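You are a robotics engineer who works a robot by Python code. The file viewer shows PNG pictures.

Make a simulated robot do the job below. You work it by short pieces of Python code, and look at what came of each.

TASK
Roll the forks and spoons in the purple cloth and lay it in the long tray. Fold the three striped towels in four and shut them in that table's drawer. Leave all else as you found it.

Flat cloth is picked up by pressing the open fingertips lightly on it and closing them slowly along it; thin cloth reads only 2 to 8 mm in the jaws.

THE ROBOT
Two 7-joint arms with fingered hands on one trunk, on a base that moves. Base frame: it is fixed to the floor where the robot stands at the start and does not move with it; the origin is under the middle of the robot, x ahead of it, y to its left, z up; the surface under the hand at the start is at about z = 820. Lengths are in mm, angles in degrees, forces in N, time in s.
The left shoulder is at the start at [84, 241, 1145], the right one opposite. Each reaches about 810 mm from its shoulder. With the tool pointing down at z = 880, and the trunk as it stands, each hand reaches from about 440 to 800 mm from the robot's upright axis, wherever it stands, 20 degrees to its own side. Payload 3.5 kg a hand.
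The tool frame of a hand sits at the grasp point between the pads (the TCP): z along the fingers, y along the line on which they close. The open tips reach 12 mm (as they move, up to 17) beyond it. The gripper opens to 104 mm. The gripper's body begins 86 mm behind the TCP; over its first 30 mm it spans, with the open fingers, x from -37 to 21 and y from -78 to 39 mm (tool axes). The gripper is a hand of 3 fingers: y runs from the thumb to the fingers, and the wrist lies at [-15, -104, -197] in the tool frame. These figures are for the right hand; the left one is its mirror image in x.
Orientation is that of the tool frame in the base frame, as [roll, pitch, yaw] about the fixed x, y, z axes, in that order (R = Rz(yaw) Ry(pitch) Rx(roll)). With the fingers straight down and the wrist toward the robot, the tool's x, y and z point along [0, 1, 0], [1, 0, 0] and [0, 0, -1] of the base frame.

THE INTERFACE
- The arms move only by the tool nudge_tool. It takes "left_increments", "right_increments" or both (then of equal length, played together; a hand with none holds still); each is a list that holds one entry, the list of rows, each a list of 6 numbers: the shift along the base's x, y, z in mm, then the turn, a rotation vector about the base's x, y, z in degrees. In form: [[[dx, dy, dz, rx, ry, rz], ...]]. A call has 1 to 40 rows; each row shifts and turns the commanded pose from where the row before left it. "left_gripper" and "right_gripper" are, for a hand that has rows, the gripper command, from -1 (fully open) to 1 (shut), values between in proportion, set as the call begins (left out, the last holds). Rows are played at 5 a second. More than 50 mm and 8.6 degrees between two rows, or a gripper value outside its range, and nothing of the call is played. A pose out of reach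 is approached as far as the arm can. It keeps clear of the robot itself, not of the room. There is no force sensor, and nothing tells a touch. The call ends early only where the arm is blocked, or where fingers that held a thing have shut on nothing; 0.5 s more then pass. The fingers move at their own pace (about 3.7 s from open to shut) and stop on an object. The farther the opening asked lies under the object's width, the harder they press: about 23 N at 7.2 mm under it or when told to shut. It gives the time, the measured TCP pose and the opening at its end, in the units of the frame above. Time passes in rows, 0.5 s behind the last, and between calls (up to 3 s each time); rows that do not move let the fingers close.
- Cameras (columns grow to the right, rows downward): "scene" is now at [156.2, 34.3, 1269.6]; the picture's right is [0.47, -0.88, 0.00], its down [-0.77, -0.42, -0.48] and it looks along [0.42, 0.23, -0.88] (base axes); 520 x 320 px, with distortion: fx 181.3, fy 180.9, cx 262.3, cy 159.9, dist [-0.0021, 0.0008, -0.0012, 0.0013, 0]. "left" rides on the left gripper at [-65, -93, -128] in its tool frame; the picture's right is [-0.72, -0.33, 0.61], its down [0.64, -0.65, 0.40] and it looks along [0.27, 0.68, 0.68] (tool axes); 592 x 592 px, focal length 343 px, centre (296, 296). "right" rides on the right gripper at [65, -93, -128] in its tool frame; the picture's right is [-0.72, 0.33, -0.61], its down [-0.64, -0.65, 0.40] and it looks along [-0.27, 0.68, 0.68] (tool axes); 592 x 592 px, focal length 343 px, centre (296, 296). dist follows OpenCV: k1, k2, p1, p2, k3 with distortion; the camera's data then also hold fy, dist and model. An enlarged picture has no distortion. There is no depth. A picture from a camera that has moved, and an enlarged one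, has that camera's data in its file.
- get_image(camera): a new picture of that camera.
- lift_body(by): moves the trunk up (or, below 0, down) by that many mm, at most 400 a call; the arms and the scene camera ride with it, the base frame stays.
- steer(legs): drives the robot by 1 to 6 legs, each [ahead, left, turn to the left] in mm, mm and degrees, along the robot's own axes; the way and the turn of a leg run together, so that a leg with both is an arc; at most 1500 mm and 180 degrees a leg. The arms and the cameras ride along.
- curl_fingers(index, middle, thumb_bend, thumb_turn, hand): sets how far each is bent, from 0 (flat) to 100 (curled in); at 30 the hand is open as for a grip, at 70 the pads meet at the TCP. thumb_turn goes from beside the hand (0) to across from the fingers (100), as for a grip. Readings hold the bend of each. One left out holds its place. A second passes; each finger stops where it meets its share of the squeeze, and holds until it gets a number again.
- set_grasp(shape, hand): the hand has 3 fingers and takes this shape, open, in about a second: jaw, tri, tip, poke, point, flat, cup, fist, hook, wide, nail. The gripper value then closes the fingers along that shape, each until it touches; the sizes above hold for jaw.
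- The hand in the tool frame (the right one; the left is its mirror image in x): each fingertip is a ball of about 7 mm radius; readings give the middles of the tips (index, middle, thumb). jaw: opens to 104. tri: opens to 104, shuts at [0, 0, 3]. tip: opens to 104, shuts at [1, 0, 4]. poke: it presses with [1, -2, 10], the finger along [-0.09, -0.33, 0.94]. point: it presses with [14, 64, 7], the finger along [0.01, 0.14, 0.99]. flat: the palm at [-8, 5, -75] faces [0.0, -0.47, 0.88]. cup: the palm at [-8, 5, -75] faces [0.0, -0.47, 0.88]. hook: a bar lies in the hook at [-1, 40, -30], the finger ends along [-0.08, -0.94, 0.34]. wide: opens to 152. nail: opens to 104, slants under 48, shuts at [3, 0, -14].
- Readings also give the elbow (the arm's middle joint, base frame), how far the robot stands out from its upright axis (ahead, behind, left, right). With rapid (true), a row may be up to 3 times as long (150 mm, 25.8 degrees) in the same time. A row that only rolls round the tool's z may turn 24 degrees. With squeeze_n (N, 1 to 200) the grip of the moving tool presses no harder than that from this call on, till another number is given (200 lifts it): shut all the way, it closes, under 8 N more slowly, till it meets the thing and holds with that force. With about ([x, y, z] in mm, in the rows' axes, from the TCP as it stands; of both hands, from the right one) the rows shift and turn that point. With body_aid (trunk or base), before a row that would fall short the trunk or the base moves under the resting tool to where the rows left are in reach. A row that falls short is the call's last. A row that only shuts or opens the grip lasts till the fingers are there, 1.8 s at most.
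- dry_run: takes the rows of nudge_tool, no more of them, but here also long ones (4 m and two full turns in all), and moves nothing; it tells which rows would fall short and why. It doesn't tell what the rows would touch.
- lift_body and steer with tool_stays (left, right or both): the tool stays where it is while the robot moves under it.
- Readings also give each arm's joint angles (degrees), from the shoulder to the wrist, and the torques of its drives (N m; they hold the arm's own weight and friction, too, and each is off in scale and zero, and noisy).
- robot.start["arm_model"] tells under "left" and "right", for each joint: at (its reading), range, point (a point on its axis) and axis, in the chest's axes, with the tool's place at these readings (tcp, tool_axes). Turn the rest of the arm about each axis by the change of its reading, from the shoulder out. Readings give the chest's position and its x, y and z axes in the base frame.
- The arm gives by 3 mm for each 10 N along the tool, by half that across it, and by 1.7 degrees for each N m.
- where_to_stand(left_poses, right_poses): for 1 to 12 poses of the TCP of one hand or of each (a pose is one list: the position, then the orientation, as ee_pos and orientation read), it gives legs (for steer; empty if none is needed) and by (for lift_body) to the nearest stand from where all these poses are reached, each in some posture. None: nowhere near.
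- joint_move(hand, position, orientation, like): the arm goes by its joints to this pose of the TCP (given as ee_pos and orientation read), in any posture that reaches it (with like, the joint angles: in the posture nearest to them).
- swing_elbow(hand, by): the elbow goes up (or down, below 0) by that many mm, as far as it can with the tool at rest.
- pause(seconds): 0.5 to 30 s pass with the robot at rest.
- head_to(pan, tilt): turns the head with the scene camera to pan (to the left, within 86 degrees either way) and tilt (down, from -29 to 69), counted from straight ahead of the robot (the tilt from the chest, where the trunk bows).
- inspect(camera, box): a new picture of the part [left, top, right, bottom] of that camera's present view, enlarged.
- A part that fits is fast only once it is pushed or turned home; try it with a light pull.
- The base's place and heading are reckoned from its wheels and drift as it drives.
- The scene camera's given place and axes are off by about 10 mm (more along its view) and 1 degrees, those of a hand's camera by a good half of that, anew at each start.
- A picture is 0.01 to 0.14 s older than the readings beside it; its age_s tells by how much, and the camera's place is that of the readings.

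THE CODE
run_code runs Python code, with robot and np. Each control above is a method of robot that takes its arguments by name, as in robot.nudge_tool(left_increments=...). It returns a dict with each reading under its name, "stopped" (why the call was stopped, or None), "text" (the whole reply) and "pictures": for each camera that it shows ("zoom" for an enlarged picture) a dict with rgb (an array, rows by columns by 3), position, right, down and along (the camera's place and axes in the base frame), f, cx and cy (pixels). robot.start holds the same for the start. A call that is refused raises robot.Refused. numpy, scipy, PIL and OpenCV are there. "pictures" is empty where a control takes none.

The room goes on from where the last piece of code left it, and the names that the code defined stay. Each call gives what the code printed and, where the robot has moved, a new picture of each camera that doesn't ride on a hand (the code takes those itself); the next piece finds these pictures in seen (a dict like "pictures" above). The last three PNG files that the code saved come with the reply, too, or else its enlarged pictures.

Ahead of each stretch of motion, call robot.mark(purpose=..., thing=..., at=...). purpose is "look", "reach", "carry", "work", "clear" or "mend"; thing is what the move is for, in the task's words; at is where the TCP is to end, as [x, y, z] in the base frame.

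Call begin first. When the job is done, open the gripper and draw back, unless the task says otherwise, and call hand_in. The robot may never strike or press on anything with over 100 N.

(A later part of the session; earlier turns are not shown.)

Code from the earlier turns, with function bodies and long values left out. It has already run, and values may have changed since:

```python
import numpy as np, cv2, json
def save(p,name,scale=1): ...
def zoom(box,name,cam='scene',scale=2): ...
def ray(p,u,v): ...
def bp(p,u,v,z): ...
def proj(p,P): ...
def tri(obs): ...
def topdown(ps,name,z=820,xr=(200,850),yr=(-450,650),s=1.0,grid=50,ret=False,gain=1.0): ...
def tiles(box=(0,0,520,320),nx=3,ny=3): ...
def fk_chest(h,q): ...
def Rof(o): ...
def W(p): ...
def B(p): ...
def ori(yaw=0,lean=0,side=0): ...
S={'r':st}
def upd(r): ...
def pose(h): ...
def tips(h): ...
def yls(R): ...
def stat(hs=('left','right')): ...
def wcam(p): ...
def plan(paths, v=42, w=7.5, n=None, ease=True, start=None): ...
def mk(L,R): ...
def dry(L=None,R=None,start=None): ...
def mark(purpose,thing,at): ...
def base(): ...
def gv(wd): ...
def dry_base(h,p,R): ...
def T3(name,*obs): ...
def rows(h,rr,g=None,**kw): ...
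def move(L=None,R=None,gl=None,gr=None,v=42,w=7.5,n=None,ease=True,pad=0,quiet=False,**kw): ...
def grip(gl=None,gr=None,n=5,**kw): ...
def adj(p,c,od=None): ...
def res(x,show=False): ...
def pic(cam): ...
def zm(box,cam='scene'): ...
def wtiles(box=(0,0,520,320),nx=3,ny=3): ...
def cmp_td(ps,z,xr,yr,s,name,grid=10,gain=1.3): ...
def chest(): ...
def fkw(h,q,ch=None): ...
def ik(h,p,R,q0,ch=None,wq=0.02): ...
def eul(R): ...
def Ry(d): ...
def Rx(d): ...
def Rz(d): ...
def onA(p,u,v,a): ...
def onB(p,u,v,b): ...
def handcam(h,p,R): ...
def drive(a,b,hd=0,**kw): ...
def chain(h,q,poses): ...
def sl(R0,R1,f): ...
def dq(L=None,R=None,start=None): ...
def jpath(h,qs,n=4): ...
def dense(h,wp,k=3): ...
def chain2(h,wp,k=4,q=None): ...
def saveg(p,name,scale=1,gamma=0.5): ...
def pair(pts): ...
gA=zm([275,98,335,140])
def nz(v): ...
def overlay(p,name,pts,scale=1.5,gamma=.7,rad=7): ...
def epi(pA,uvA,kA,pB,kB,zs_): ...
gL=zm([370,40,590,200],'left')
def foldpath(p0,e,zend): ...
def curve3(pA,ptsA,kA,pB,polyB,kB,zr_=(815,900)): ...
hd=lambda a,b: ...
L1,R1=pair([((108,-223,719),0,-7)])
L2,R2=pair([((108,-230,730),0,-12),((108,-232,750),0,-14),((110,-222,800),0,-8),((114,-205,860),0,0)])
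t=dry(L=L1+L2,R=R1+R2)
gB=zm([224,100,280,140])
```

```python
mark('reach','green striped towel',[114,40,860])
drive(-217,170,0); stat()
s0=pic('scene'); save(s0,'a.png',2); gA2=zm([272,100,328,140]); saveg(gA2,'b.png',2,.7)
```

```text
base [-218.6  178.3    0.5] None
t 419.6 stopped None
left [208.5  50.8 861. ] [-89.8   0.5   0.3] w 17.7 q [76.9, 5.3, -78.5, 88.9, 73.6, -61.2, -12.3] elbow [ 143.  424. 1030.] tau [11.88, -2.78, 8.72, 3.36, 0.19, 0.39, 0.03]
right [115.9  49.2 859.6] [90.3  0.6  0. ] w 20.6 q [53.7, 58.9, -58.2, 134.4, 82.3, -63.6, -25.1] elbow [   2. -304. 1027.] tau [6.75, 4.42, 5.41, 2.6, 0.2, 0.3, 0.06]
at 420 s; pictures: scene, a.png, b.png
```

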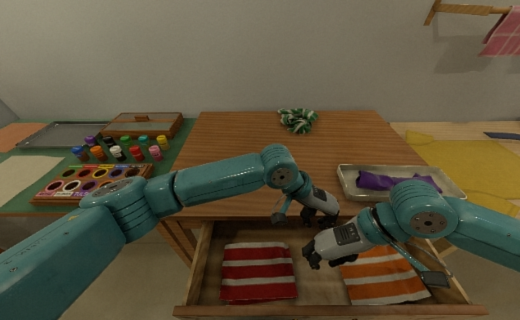

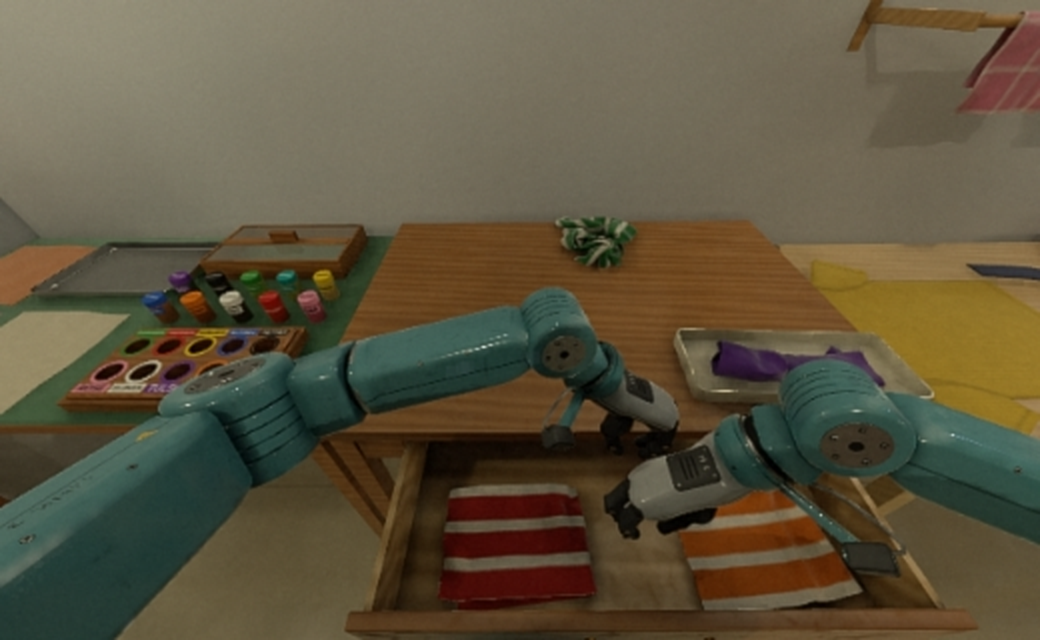

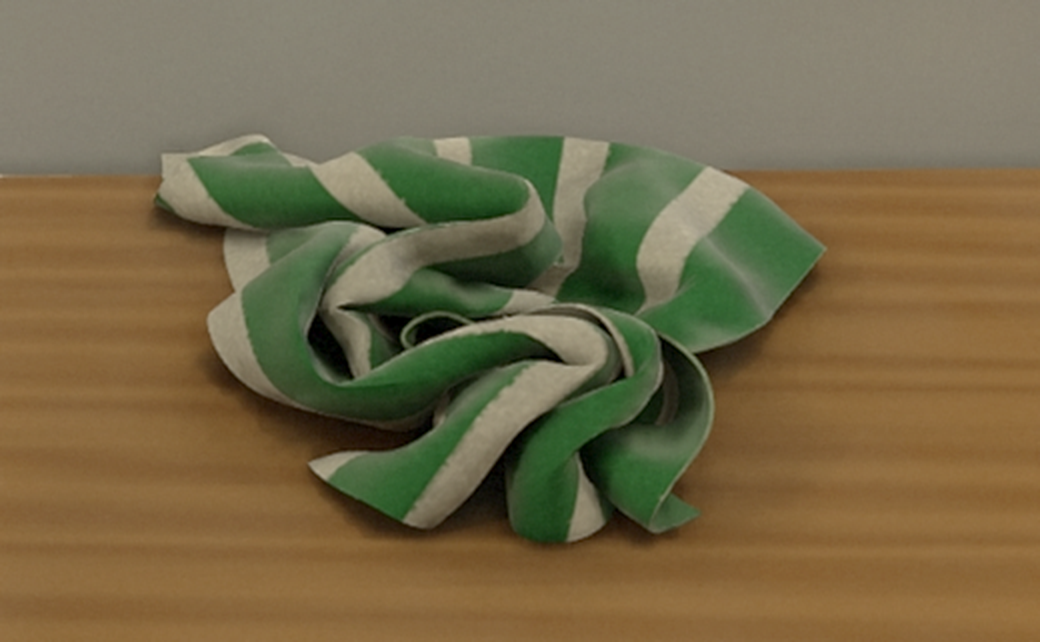

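```python
zw=zm([170,270,230,320]); saveg(zw,'b.png',2,.7)
print([np.round(bp(s0,u/2,v/2,780)) for u,v in [(372,608),(382,608),(405,443),(416,443)]], np.round(bp(s0,420/2,612/2,787)), np.round(bp(s0,420/2,433/2,821)))
Rg=ori(-40,0,50); Wl=np.array([77,364,766.]); RLw=ori(-90,0)
Lw=[((195,150,868),RLw),((140,290,860),RLw),((85,358,825),RLw),(Wl+[0,0,25],RLw),(Wl,RLw)]
Rw=[((135,20,875),ori(80,0,4)),((240,-30,905),ori(45,0,15)),((380,-60,915),ori(0,0,32)),((480,-70,903),ori(-30,0,46)),((520,-73,895),Rg)]
chain2('left',Lw,2); chain2('right',Rw,3)
t=dry(L=Lw,R=Rw)
```

```text
[array([ 54., 364., 780.]), array([ 54., 353., 780.]), array([259., 377., 780.]), array([259., 360., 780.])] [ 49. 307. 787.] [253. 344. 821.]
[195. 150. 868.] [-90.  -0.   0.] q [ 76.  24. -76. 107.  77. -63. -13.] err 0.0 el [ 126.  519. 1031.] wr [ 210.  255. 1065.]
[140. 290. 860.] [-90.  -0.   0.] q [ 69.  53. -74. 128.  84. -59. -22.] err 0.0 el [  39.  649. 1048.] wr [ 155.  395. 1057.]
[ 85. 358. 825.] [-90.  -0.   0.] q [ 61.  71. -77. 136.  84. -50. -34.] err 0.0 el [ -40.  700. 1072.] wr [ 100.  463. 1022.]
[ 77. 364. 791.] [-90.  -0.   0.] q [ 57.  71. -80. 134.  80. -45. -37.] err 0.0 el [ -47.  699. 1063.] wr [ 92. 469. 988.]
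[ 77. 364. 766.] [-90.  -0.   0.] q [ 54.  70. -81. 130.  78. -43. -38.] err 0.0 el [ -45.  695. 1053.] wr [ 92. 469. 963.]
[135.  20. 875.] [80. -0.  4.] q [ 55.  64. -55. 132.  87. -63. -20.] err 0.0 el [ -11. -319. 1046.] wr [ 145.  -88. 1071.]
[240. -30. 905.] [45. -0. 15.] q [ 59.  65. -50. 115.  90. -61.   1.] err 0.0 el [  -7. -321. 1060.] wr [ 213. -150. 1092.]
[380. -60. 915.] [ 0. -0. 32.] q [ 60.  56. -48.  96.  74. -52.  41.] err 0.0 el [  25. -296. 1040.] wr [ 276. -177. 1074.]
[480. -70. 903.] [-30.  -0.  46.] q [ 56.  43. -42.  84.  43. -45.  77.] err 0.0 el [  53. -248.  997.] wr [ 313. -150. 1029.]
[520. -73. 895.] [-40.  -0.  50.] q [ 57.  35. -39.  76.  29. -43.  88.] err 0.0 el [  71. -214.  983.] wr [ 337. -129. 1010.]
every row is in reach
left fingertips at the last pose, as now bent (base frame): [[-8.0, 356.0, 762.0], [9.0, 359.0, 762.0], [-9.0, 387.0, 763.0]]
right fingertips at the last pose, as now bent (base frame): [[542.0, 42.0, 897.0], [537.0, 32.0, 884.0], [509.0, 54.0, 893.0]]
at 420 s; pictures: scene, b.png
```

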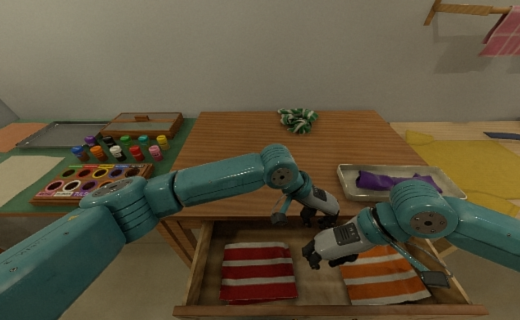

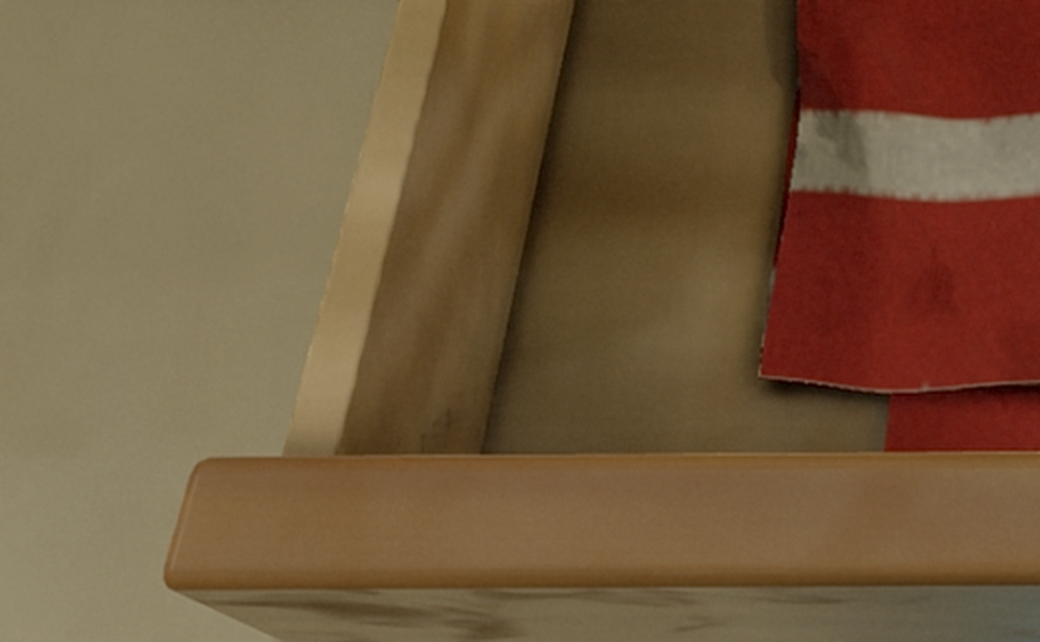

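```python
print([np.round(bp(zw,u/2,v/2,780),1) for u,v in [(285,452),(338,452),(345,220),(398,220),(400,10),(445,10)]])
Wl=np.array([77,363,767.]); Lw[-2]=(Wl+[0,0,25],RLw); Lw[-1]=(Wl,RLw)
mark('reach','drawer side wall',Wl)
move(L=Lw,R=Rw,gl=gv(38),gr=gv(26),v=40,w=8)
l0=pic('left'); saveg(l0,'b.png',1.2,.7); r0=pic('right'); saveg(r0,'c.png',1.2,.7); zw=zm([160,250,240,320]); saveg(zw,'a.png',2,.7)
```

```text
[array([ 51.3, 373.7, 780. ]), array([ 51.4, 364.2, 780. ]), array([ 86.2, 374. , 780. ]), array([ 86.3, 363.9, 780. ]), array([121.8, 374.2, 780. ]), array([121.9, 365.1, 780. ])]
t 424.5 stopped None
left [ 77.1 362.3 766.6] [-89.8   0.2  -0.1] w 37.4 q [51.2, 69.3, -77.8, 130.6, 77.5, -43.9, -38.4] elbow [ -47.  695. 1048.] tau [5.77, 5.53, 6.16, 4.42, 0.27, 0.19, 0.09]
right [520.3 -72.8 895.1] [-39.9  -0.2  50. ] w 25.5 q [58.1, 35.8, -42.1, 75.6, 30.4, -42.6, 89.5] elbow [  73. -217.  988.] tau [13.07, 3.91, 5.71, 3.85, -0.27, 0.6, -0.03]
at 425 s; pictures: scene, b.png, c.png, a.png
```

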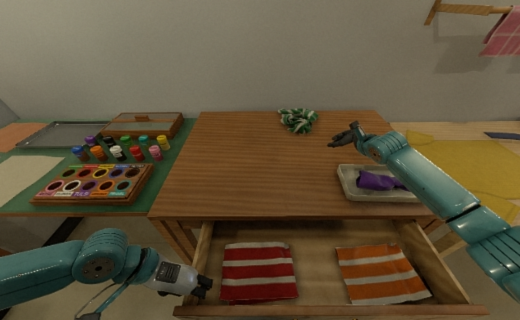

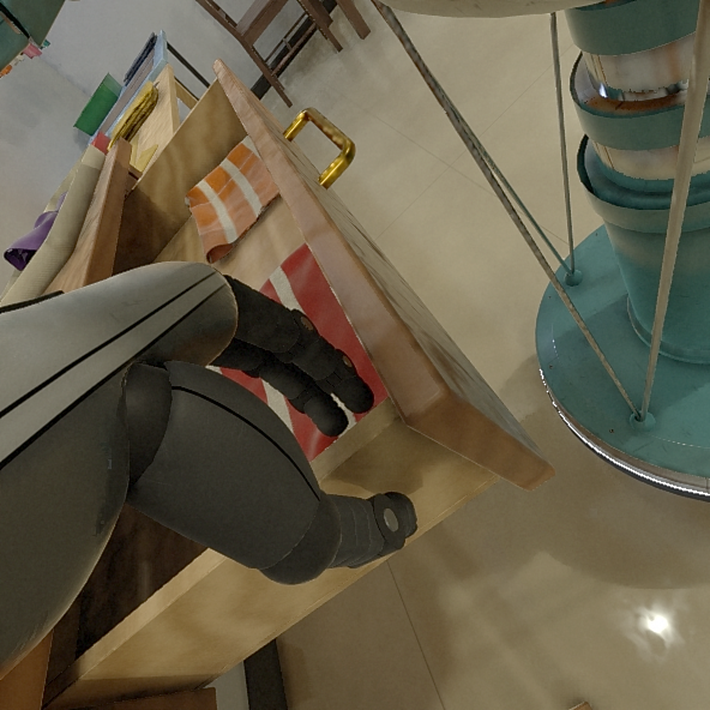

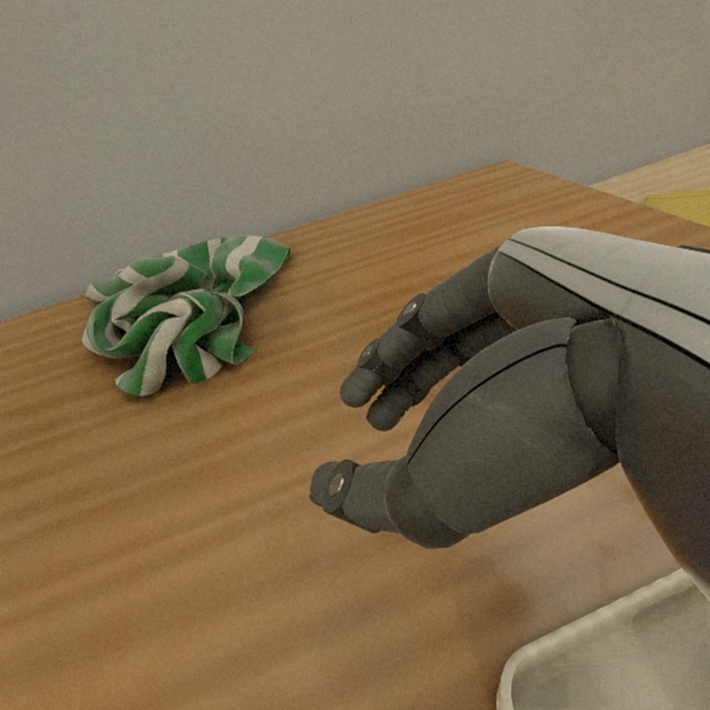

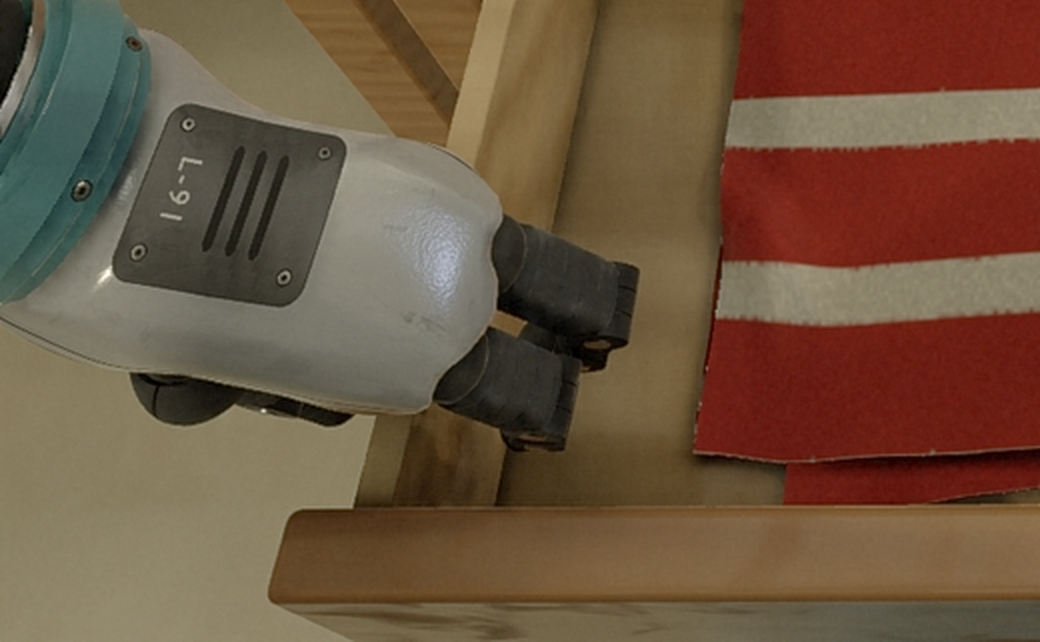

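```python
gR=zm([130,220,250,340],'right'); saveg(gR,'a.png',1.5,.7)
move(L=[((77,369,767),RLw)],gl=1,n=3,pad=3,squeeze_n=18); print(S['r']['left_fingertips'],S['r']['left_gripper_width'])
a0,b0,h0=base()
mark('work','drawer, eased in to let the base come nearer',[202,369,767])
drive(a0+125,b0,h0); stat()
save(pic('scene'),'c.png',2); gR2=zm([150,230,390,470],'right'); saveg(gR2,'b.png',1.5,.7)
```

```text
t 426.2 stopped None
left [ 76.8 368.4 767. ] [-89.8   0.2  -0.1] w 7.8 q [51.1, 70.4, -77.6, 130.4, 78.9, -43.5, -40.1] elbow [ -51.  698. 1052.] tau [5.43, 7.11, 6.17, 3.74, 0.38, 0.16, -0.05]
[[-6.2, 13.4, 3.7], [10.9, 13.5, 4.3], [-0.2, -9.6, 3.0]] 7.8
base [-98.6 183.1   0.5] None
t 427.6 stopped None
left [200.1 368.4 766.7] [-89.5   0.3   0. ] w 7.0 q [51.1, 70.4, -77.6, 130.3, 78.9, -43.4, -40.2] elbow [  70.  697. 1052.] tau [4.88, 6.59, 4.89, 5.39, 0.85, -0.13, 0.19]
right [642.9 -72.4 894.9] [-39.8  -0.2  50. ] w 25.5 q [58.1, 35.8, -42.1, 75.6, 30.4, -42.6, 89.5] elbow [ 195. -219.  988.] tau [12.96, 3.93, 5.92, 3.89, -0.29, 0.66, -0.01]
at 428 s; pictures: scene, a.png, c.png, b.png
```

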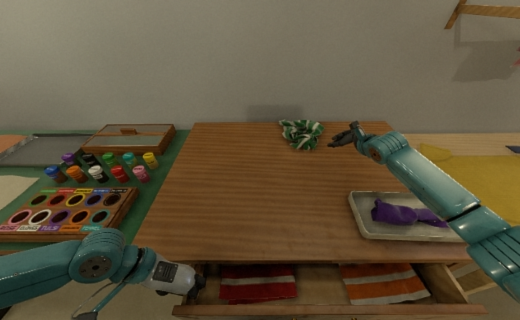

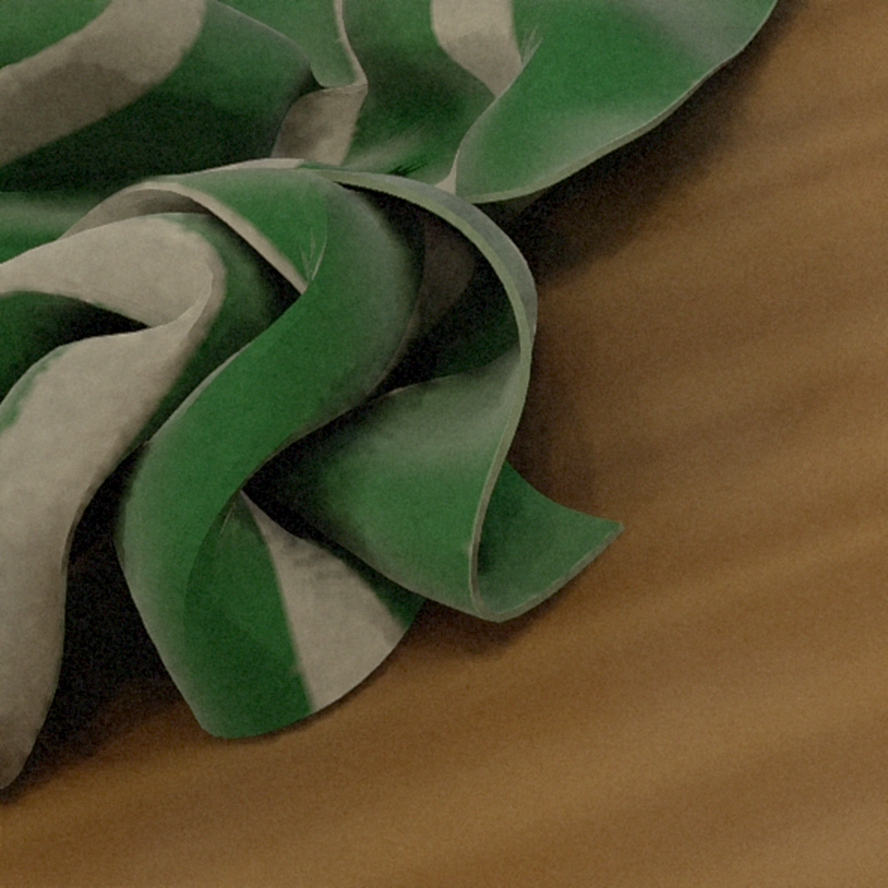

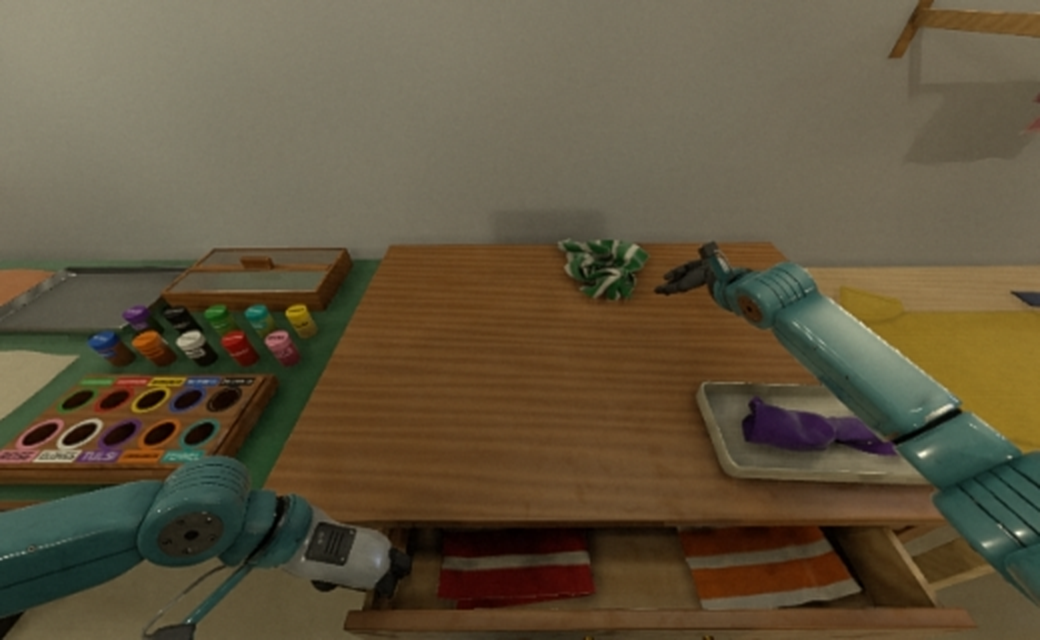

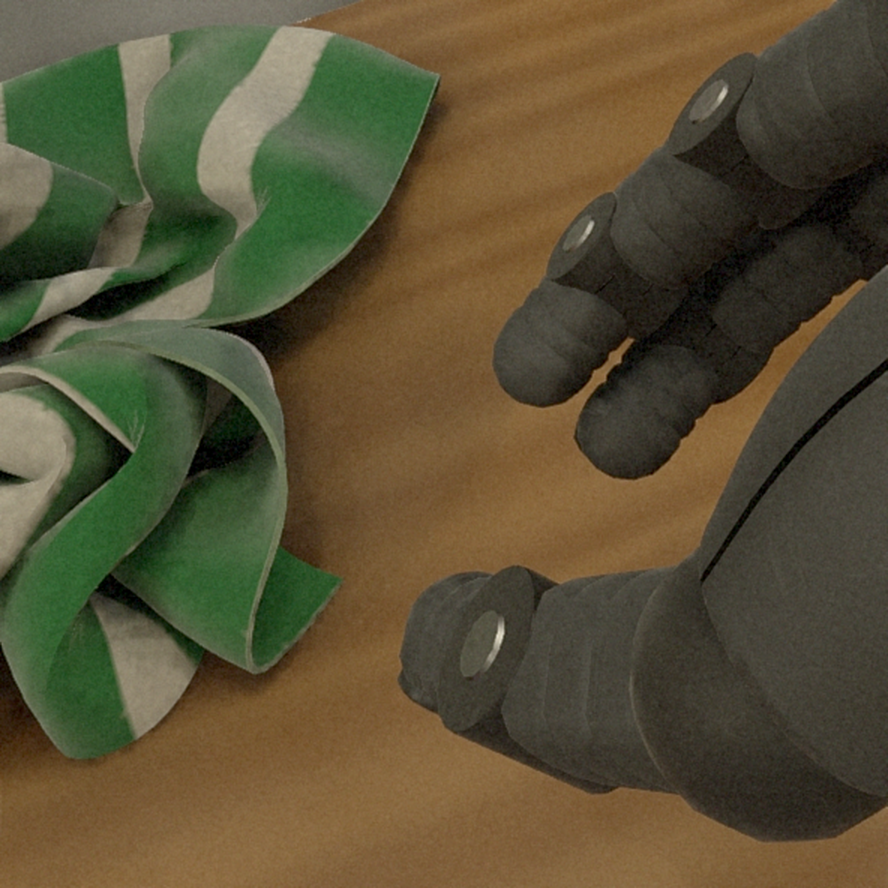

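```python
gS=zm([290,126,330,154]); saveg(gS,'a.png',2,.7); gR3=zm([150,300,270,420],'right'); saveg(gR3,'b.png',1.5,.7)
```

```text
at 428 s; pictures: a.png, b.png
```

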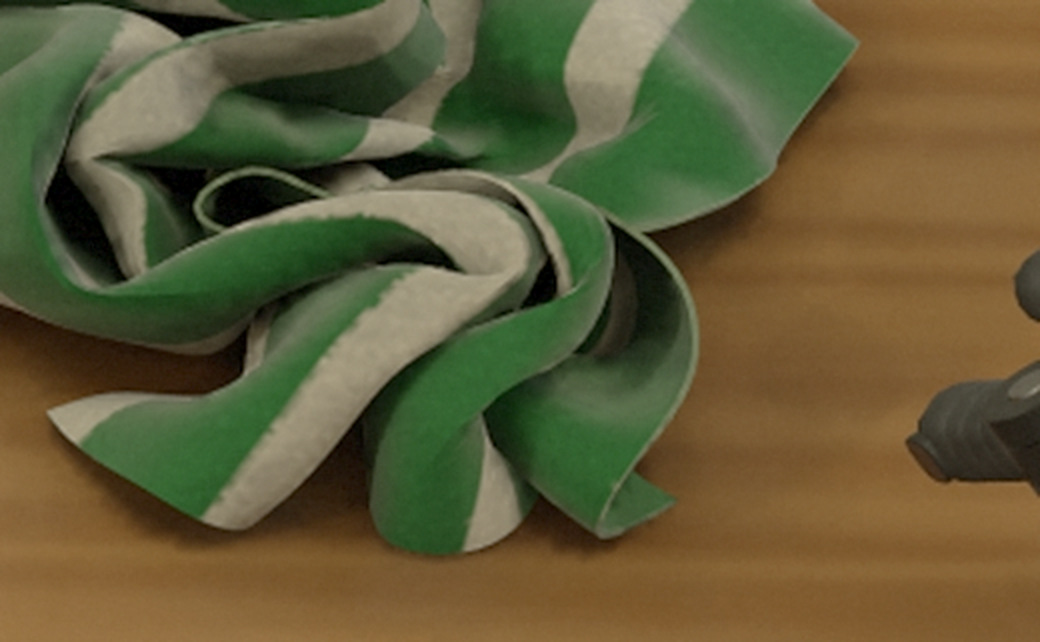

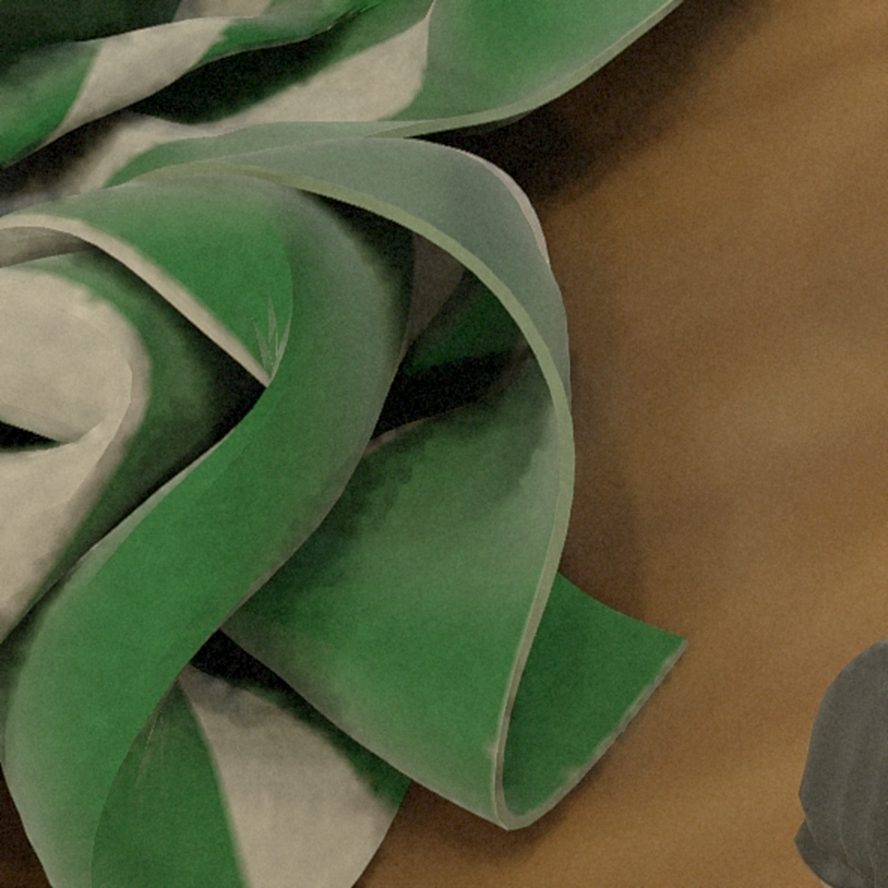

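```python
gt=T3('tip',(gS,677,501,2),(gR3,688,640,1.5)); T3('bend',(gS,607,538,2),(gR3,513,828,1.5)); T3('inner',(gS,481,414,2),(gR3,222,630,1.5)); T3('w',(gS,463,552,2),(gR2,135,738,1.5)); T3('notch',(gS,561,297,2),(gR3,268,385,1.5))
poly=[(513,826),(498,800),(500,750),(512,700),(530,640),(552,570),(567,500),(566,430),(548,360),(505,295),(440,238),(370,202),(290,178),(200,168)]
E=curve3(gS,[(598,530),(608,502),(630,468),(660,432),(685,395),(696,345),(688,295),(660,252),(615,220)],2,gR3,poly,1.5)
print('fold line'); curve3(gS,[(580,520),(545,495),(515,465)],2,gR3,[(505,826),(420,780),(340,725),(280,678),(222,630)],1.5)
```

```text
tip [698.7 -38.5 822.7] [0.6, 0.6]
bend [681.  -20.4 829. ] [1.4, 1.4]
inner [ 7.061e+02 -7.000e-01  8.387e+02] [1.8, 1.8]
w [683.1   3.9 823.4] [0.8, 0.8]
notch [712.9 -13.3 859.5] [1.2, 1.2]
[682.4 -20.  828.2] 9.9
[681.1 -20.2 835.8] 0.6
[682.7 -23.2 842.2] 0.6
[684.8 -27.8 848.8] 0.7
[690.7 -32.8 852.5] 0.8
[701.3 -36.4 855.8] 0.5
[709.4 -35.7 861. ] 1.1
[717.8 -31.7 864.5] 0.8
[727.7 -25.5 864.8] 0.6
fold line
[685.6 -17.4 828. ] 1.0
[692.  -12.2 828.8] 0.7
[698.   -7.4 831. ] 1.3
at 428 s; pictures: none, as the robot has not moved
```

```python
Rg=ori(-68,-9,56); print(np.round(Rg,2))
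Pg=np.array([694.5,-16,847.]); Tg=Pg+7*Rg[:,1]-3.5*Rg[:,2]; z=Rg[:,2]
ft=np.array(S['r']['right_fingertips']); TT=[Tg+Rg@f for f in ft]; print(np.round(TT,1))
Ed=np.vstack([np.linspace(E[i],E[i+1],6) for i in range(1,len(E)-1)])
for s in (0,5,10,15,20,25): print(s,[round(np.linalg.norm(Ed-(t-s*z),axis=1).min(),1) for t in TT])
overlay(gR3,'a.png',[(t,'cyan') for t in TT]+[(Pg,'red')])
Rw=[(Tg-32*z,Rg),(Tg,Rg)]
chain2('right',Rw,2); t=dry(R=Rw)
```

```text
[[ 0.57  0.37  0.74]
 [ 0.09 -0.92  0.39]
 [ 0.82 -0.16 -0.55]]
[[708.4 -39.8 847.4]
 [698.2 -41.1 834.6]
 [689.2  -3.4 849.6]]
0 [np.float64(11.4), np.float64(20.7), np.float64(22.1)]
5 [np.float64(8.5), np.float64(18.6), np.float64(20.7)]
10 [np.float64(7.9), np.float64(17.4), np.float64(20.5)]
15 [np.float64(10.1), np.float64(17.5), np.float64(21.2)]
20 [np.float64(13.6), np.float64(19.0), np.float64(22.7)]
25 [np.float64(17.6), np.float64(21.5), np.float64(25.0)]
[671. -36. 866.] [-68.  -9.  56.] q [ 57.  16. -37.  66.  -6. -57. 127.] err 0.0 el [ 220. -124.  958.] wr [479. -19. 978.]
[695. -24. 848.] [-68.  -9.  56.] q [ 61.  11. -38.  52.  -8. -50. 129.] err 0.0 el [237. -96. 973.] wr [502.  -7. 961.]
every row is in reach
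right fingertips at the last pose, as now bent (base frame): [[699.0, 118.0, 848.0], [690.0, 114.0, 834.0], [673.0, 149.0, 850.0]]
at 428 s; pictures: scene, a.png
```

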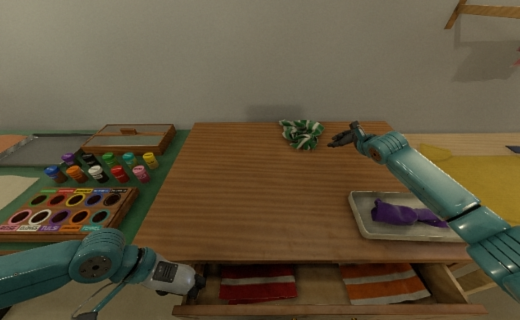

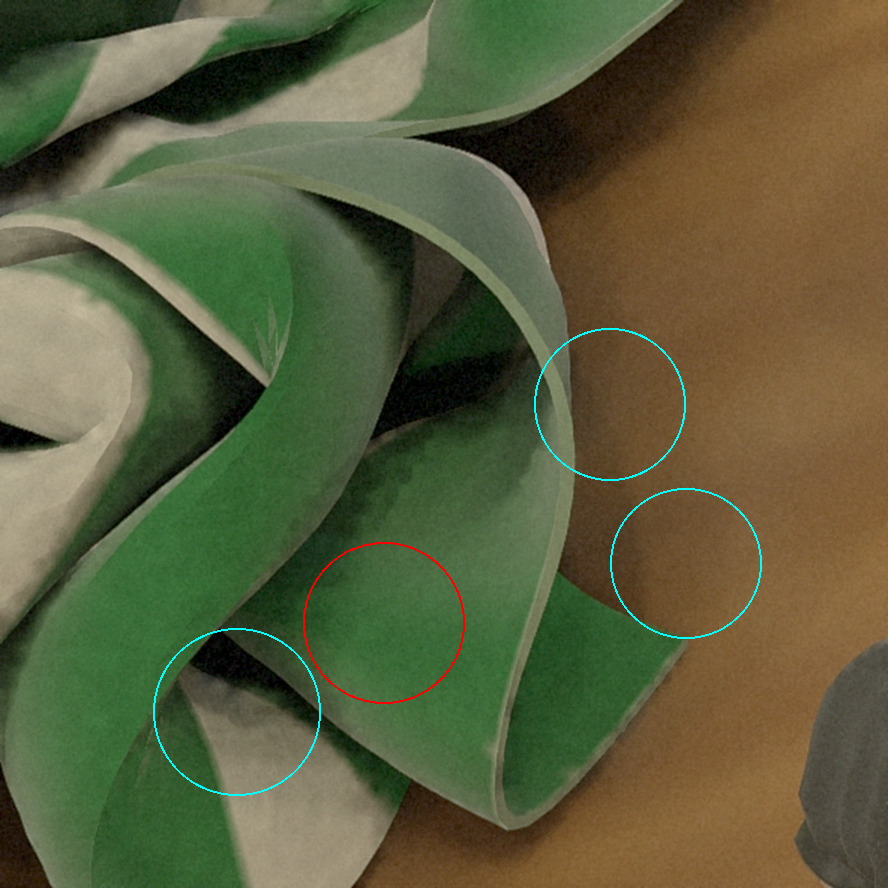

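```python
Tg2=Tg+2*Rg[:,1]+[0,0,-1]
mark('reach','green striped towel, corner',Tg2)
move(R=[(Tg2-30*z+3*Rg[:,1],Rg),(Tg2,Rg)],v=20,w=7)
zr=zm([190,270,390,470],'right'); saveg(zr,'a.png',1.2,.7)
move(R=[(Tg2-7*Rg[:,1],Rg)],gr=1,n=4,pad=3,squeeze_n=23); print(S['r']['right_fingertips'],S['r']['right_gripper_width'],S['r']['left_fingertips'])
zr=zm([190,270,390,470],'right'); saveg(zr,'b.png',1.2,.7); gS=zm([290,126,330,154]); saveg(gS,'c.png',2,.7)
```

```text
t 429.7 stopped None
right [695.1 -25.3 846.6] [-67.9  -9.2  56.1] w 25.5 q [60.3, 9.7, -34.8, 51.7, -9.5, -49.4, 127.5] elbow [236. -91. 969.] tau [15.64, 0.36, 2.88, 5.02, -0.58, 0.4, 0.01]
t 431.6 stopped None
right [692.7 -19.4 848. ] [-67.9  -9.2  56.1] w 0.0 q [59.9, 9.4, -34.8, 52.8, -10.1, -50.5, 127.7] elbow [235. -90. 968.] tau [14.89, 0.78, 3.06, 5.29, -0.51, 0.38, -0.04]
[[6.6, 3.1, 4.0], [-12.0, 0.9, 5.3], [-0.6, -7.8, 4.0]] 0.0 [[-7.0, 10.2, 3.6], [11.4, 9.4, 3.7], [-1.2, -10.5, 2.4]]
at 432 s; pictures: scene, a.png, b.png, c.png
```

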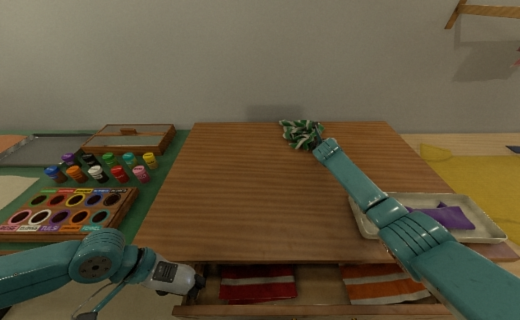

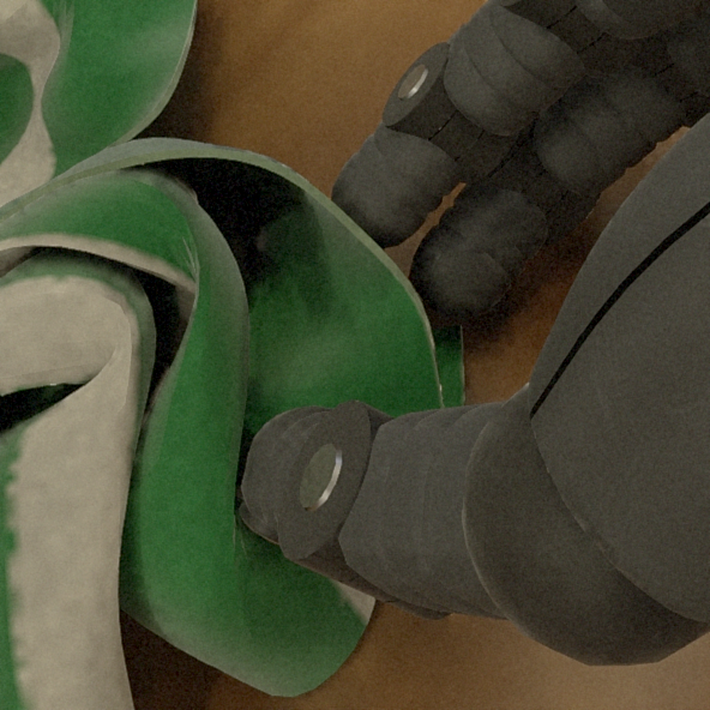

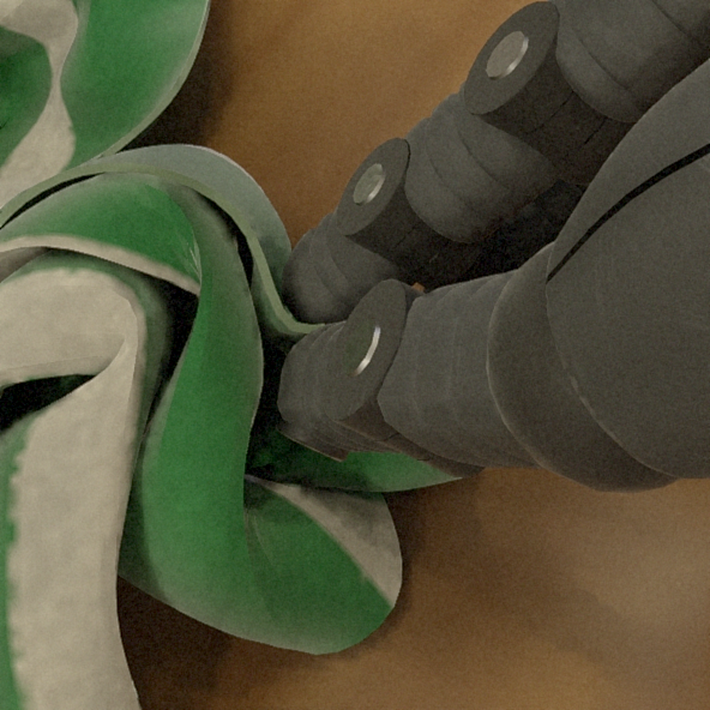

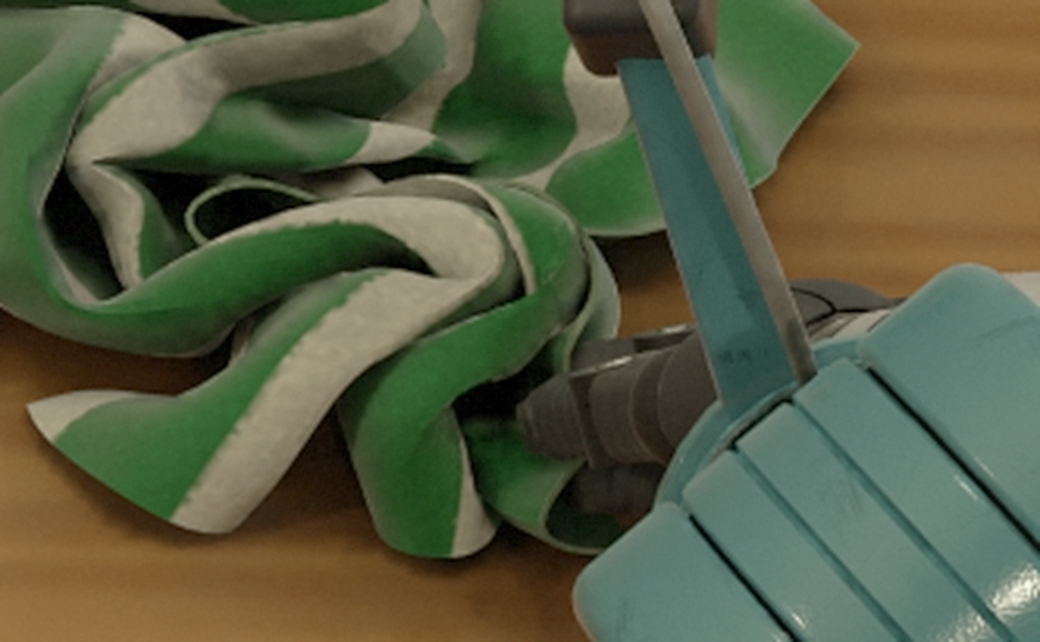

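```python
Rend=ori(35,8,-25)
Rw=[((680,-22,905),sl(Rg,Rend,.12)),((632,-25,1050),sl(Rg,Rend,.5)),((562,-22,1228),Rend)]
chain2('right',Rw,4); t=dry(R=Rw)
if 'every row' in t:
    mark('carry','green striped towel, lifted by a corner',Rw[-1][0])
    move(R=Rw,v=28,w=7); print(S['r']['right_fingertips'])
    save(pic('scene'),'a.png',2); saveg(pic('right'),'b.png',1.2,.8)
```

```text
[680. -22. 905.] [-58.   0.  50.] q [ 61.  17. -38.  67.  -1. -59. 110.] err 0.0 el [ 234. -126.  978.] wr [ 488.  -17. 1020.]
[ 632.  -25. 1050.] [-20.  20.  20.] q [ 78.  31. -46.  85.  27. -72.  62.] err 0.0 el [ 250. -193. 1062.] wr [ 455.  -47. 1184.]
[ 562.  -22. 1228.] [ 35.   8. -25.] q [109.  27. -51.  75.  56. -91.  -5.] err 0.0 el [ 264. -175. 1206.] wr [ 416.  -39. 1397.]
every row is in reach
right fingertips at the last pose, as now bent (base frame): [[552.0, 109.0, 1222.0], [562.0, 95.0, 1229.0], [552.0, 99.0, 1224.0]]
t 436.2 stopped None
right [ 561.8  -21.4 1228.5] [ 34.8   8.2 -24.8] w 0.0 q [110.9, 28.2, -53.8, 74.8, 58.5, -89.3, -3.4] elbow [ 261. -179. 1211.] tau [14.32, 0.01, 5.17, 1.09, -0.37, 0.44, -0.02]
[[5.9, 2.6, 4.0], [-12.5, -0.2, 3.5], [-1.3, -2.0, 2.9]]
at 437 s; pictures: scene, a.png, b.png
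```

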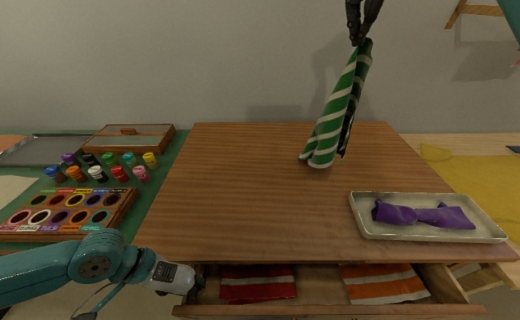

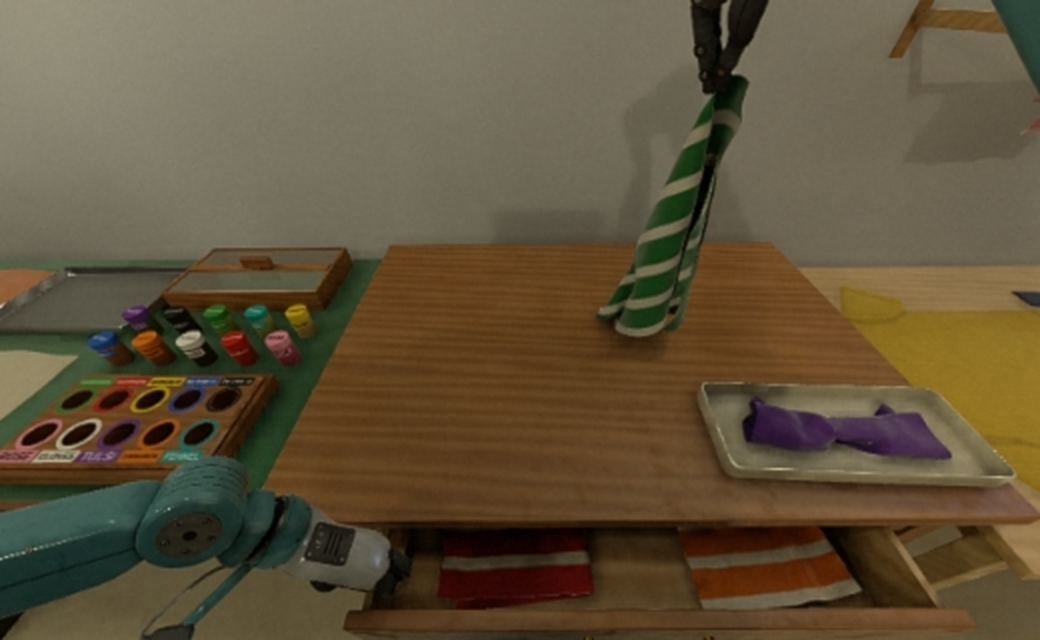

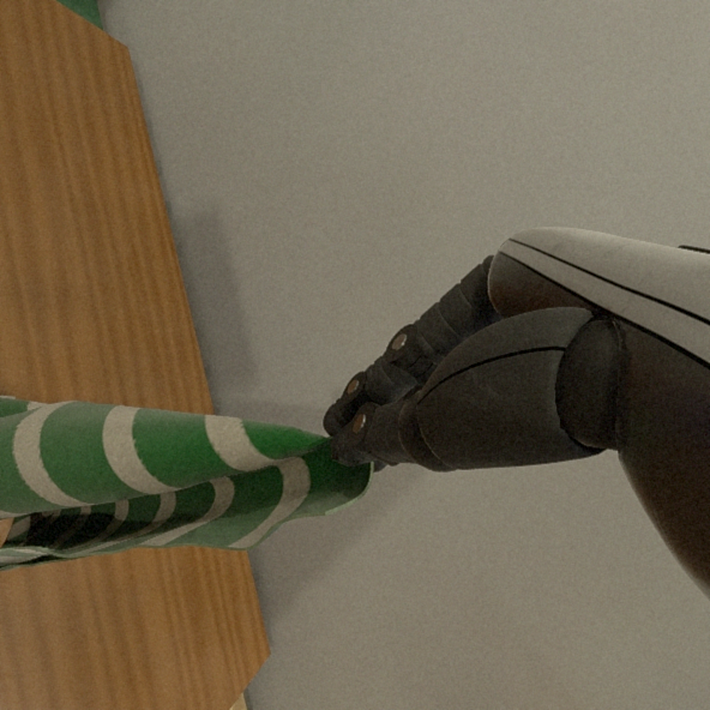

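```python
zr=zm([230,310,350,430],'right'); saveg(zr,'a.png',1.3,.55); z1=zm([335,25,385,65]); saveg(z1,'b.png',2,.6); z2=zm([280,60,400,180]); saveg(z2,'c.png',2,.7); print(S['r']['right_bend'])
```

```text
[70.0, 71.0, 70.0, 100.0]
at 439 s; pictures: a.png, b.png, c.png
```

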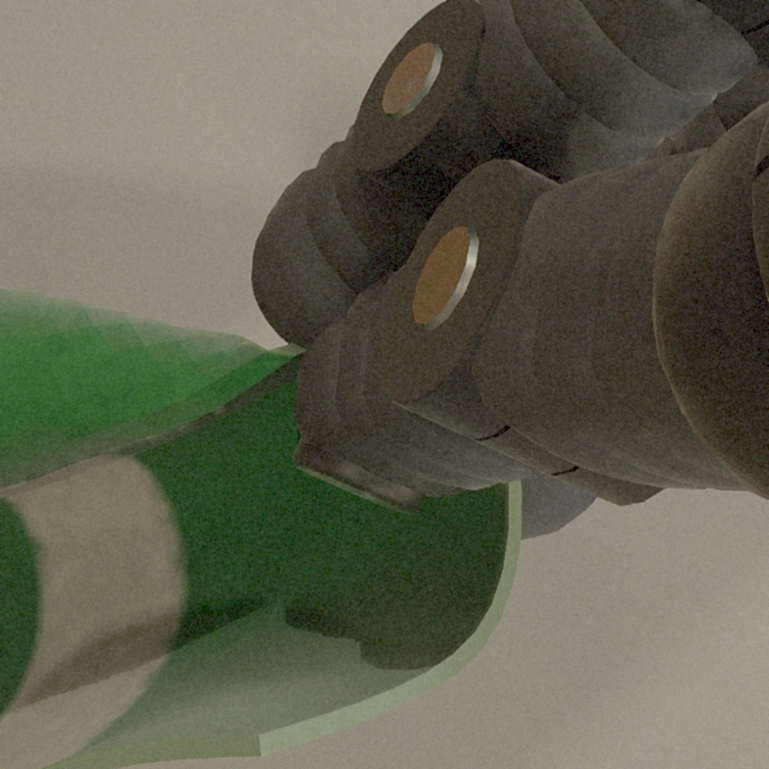

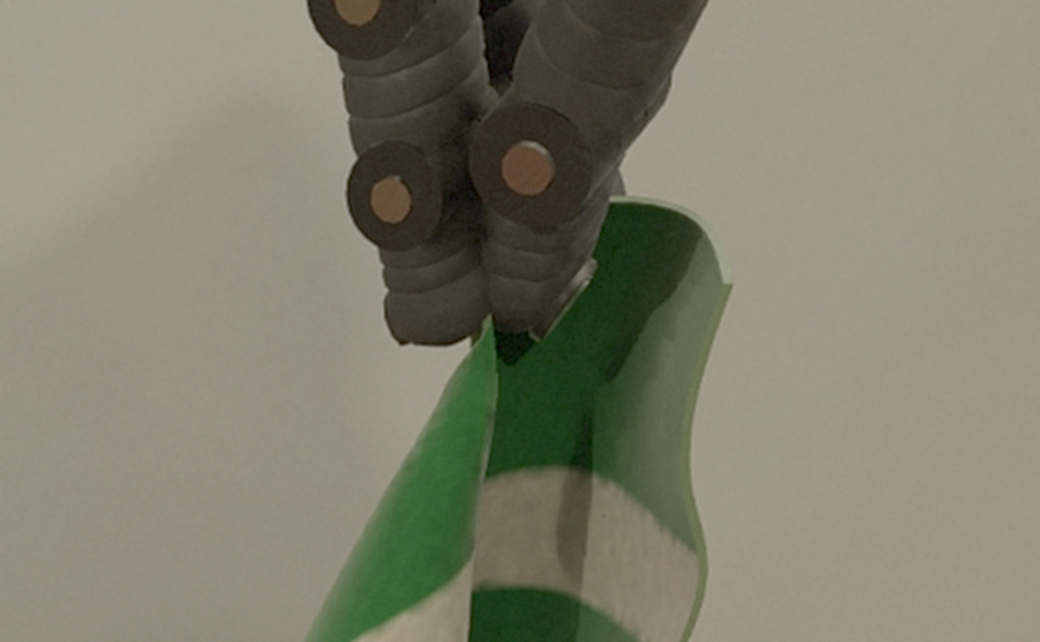

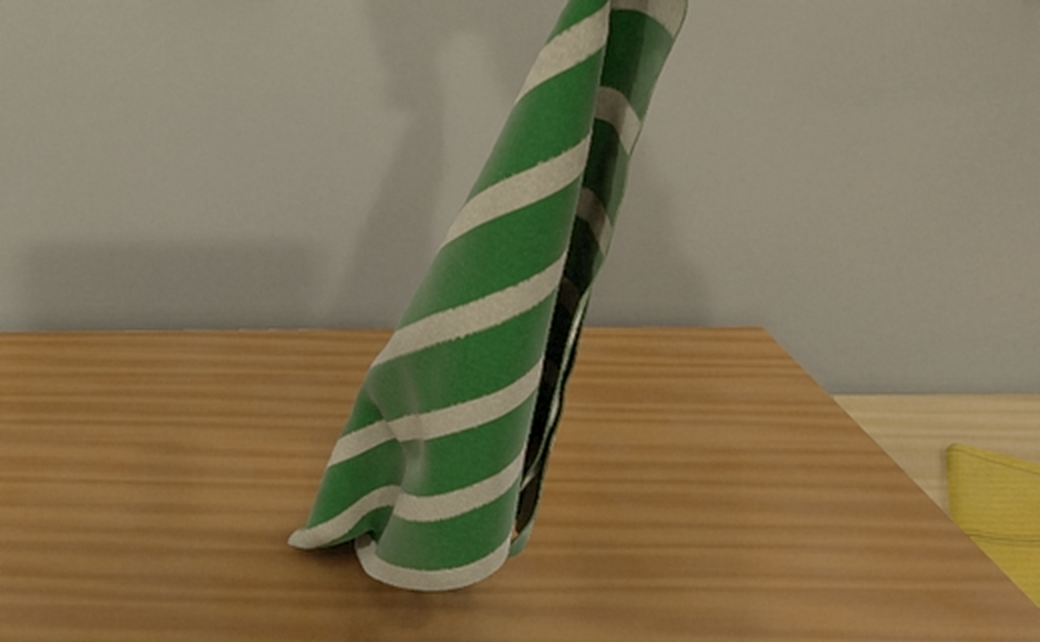

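```python
a0,b0,h0=base()
mark('work','drawer, drawn out again',[77,369,767])
drive(a0-123,b0,h0); stat(); print(S['r']['right_fingertips'],S['r']['left_fingertips'])
save(pic('scene'),'a.png',2); z2=zm([280,60,400,180]); saveg(z2,'b.png',2,.7); saveg(pic('right'),'c.png',1.2,.8)
```

```text
base [-221.   177.5    0.7] None
t 443.5 stopped None
left [ 80.  367.6 766.8] [-89.3   0.4   0.2] w 7.2 q [51.2, 70.3, -77.4, 130.3, 78.9, -43.3, -40.1] elbow [ -52.  696. 1051.] tau [5.07, 7.66, 4.83, 4.66, 0.77, -0.53, 0.14]
right [ 441.2  -20.8 1228. ] [ 34.8   8.2 -25. ] w 0.0 q [110.9, 28.2, -53.9, 75.1, 58.3, -89.3, -3.2] elbow [ 140. -178. 1211.] tau [14.3, 0.31, 5.4, 0.79, -0.34, 0.5, 0.0]
[[5.9, 2.6, 4.0], [-12.5, -0.2, 3.5], [-1.3, -2.0, 2.9]] [[-7.0, 9.8, 4.1], [9.6, 11.5, 3.2], [-1.1, -10.0, 1.9]]
at 444 s; pictures: scene, a.png, b.png, c.png
```

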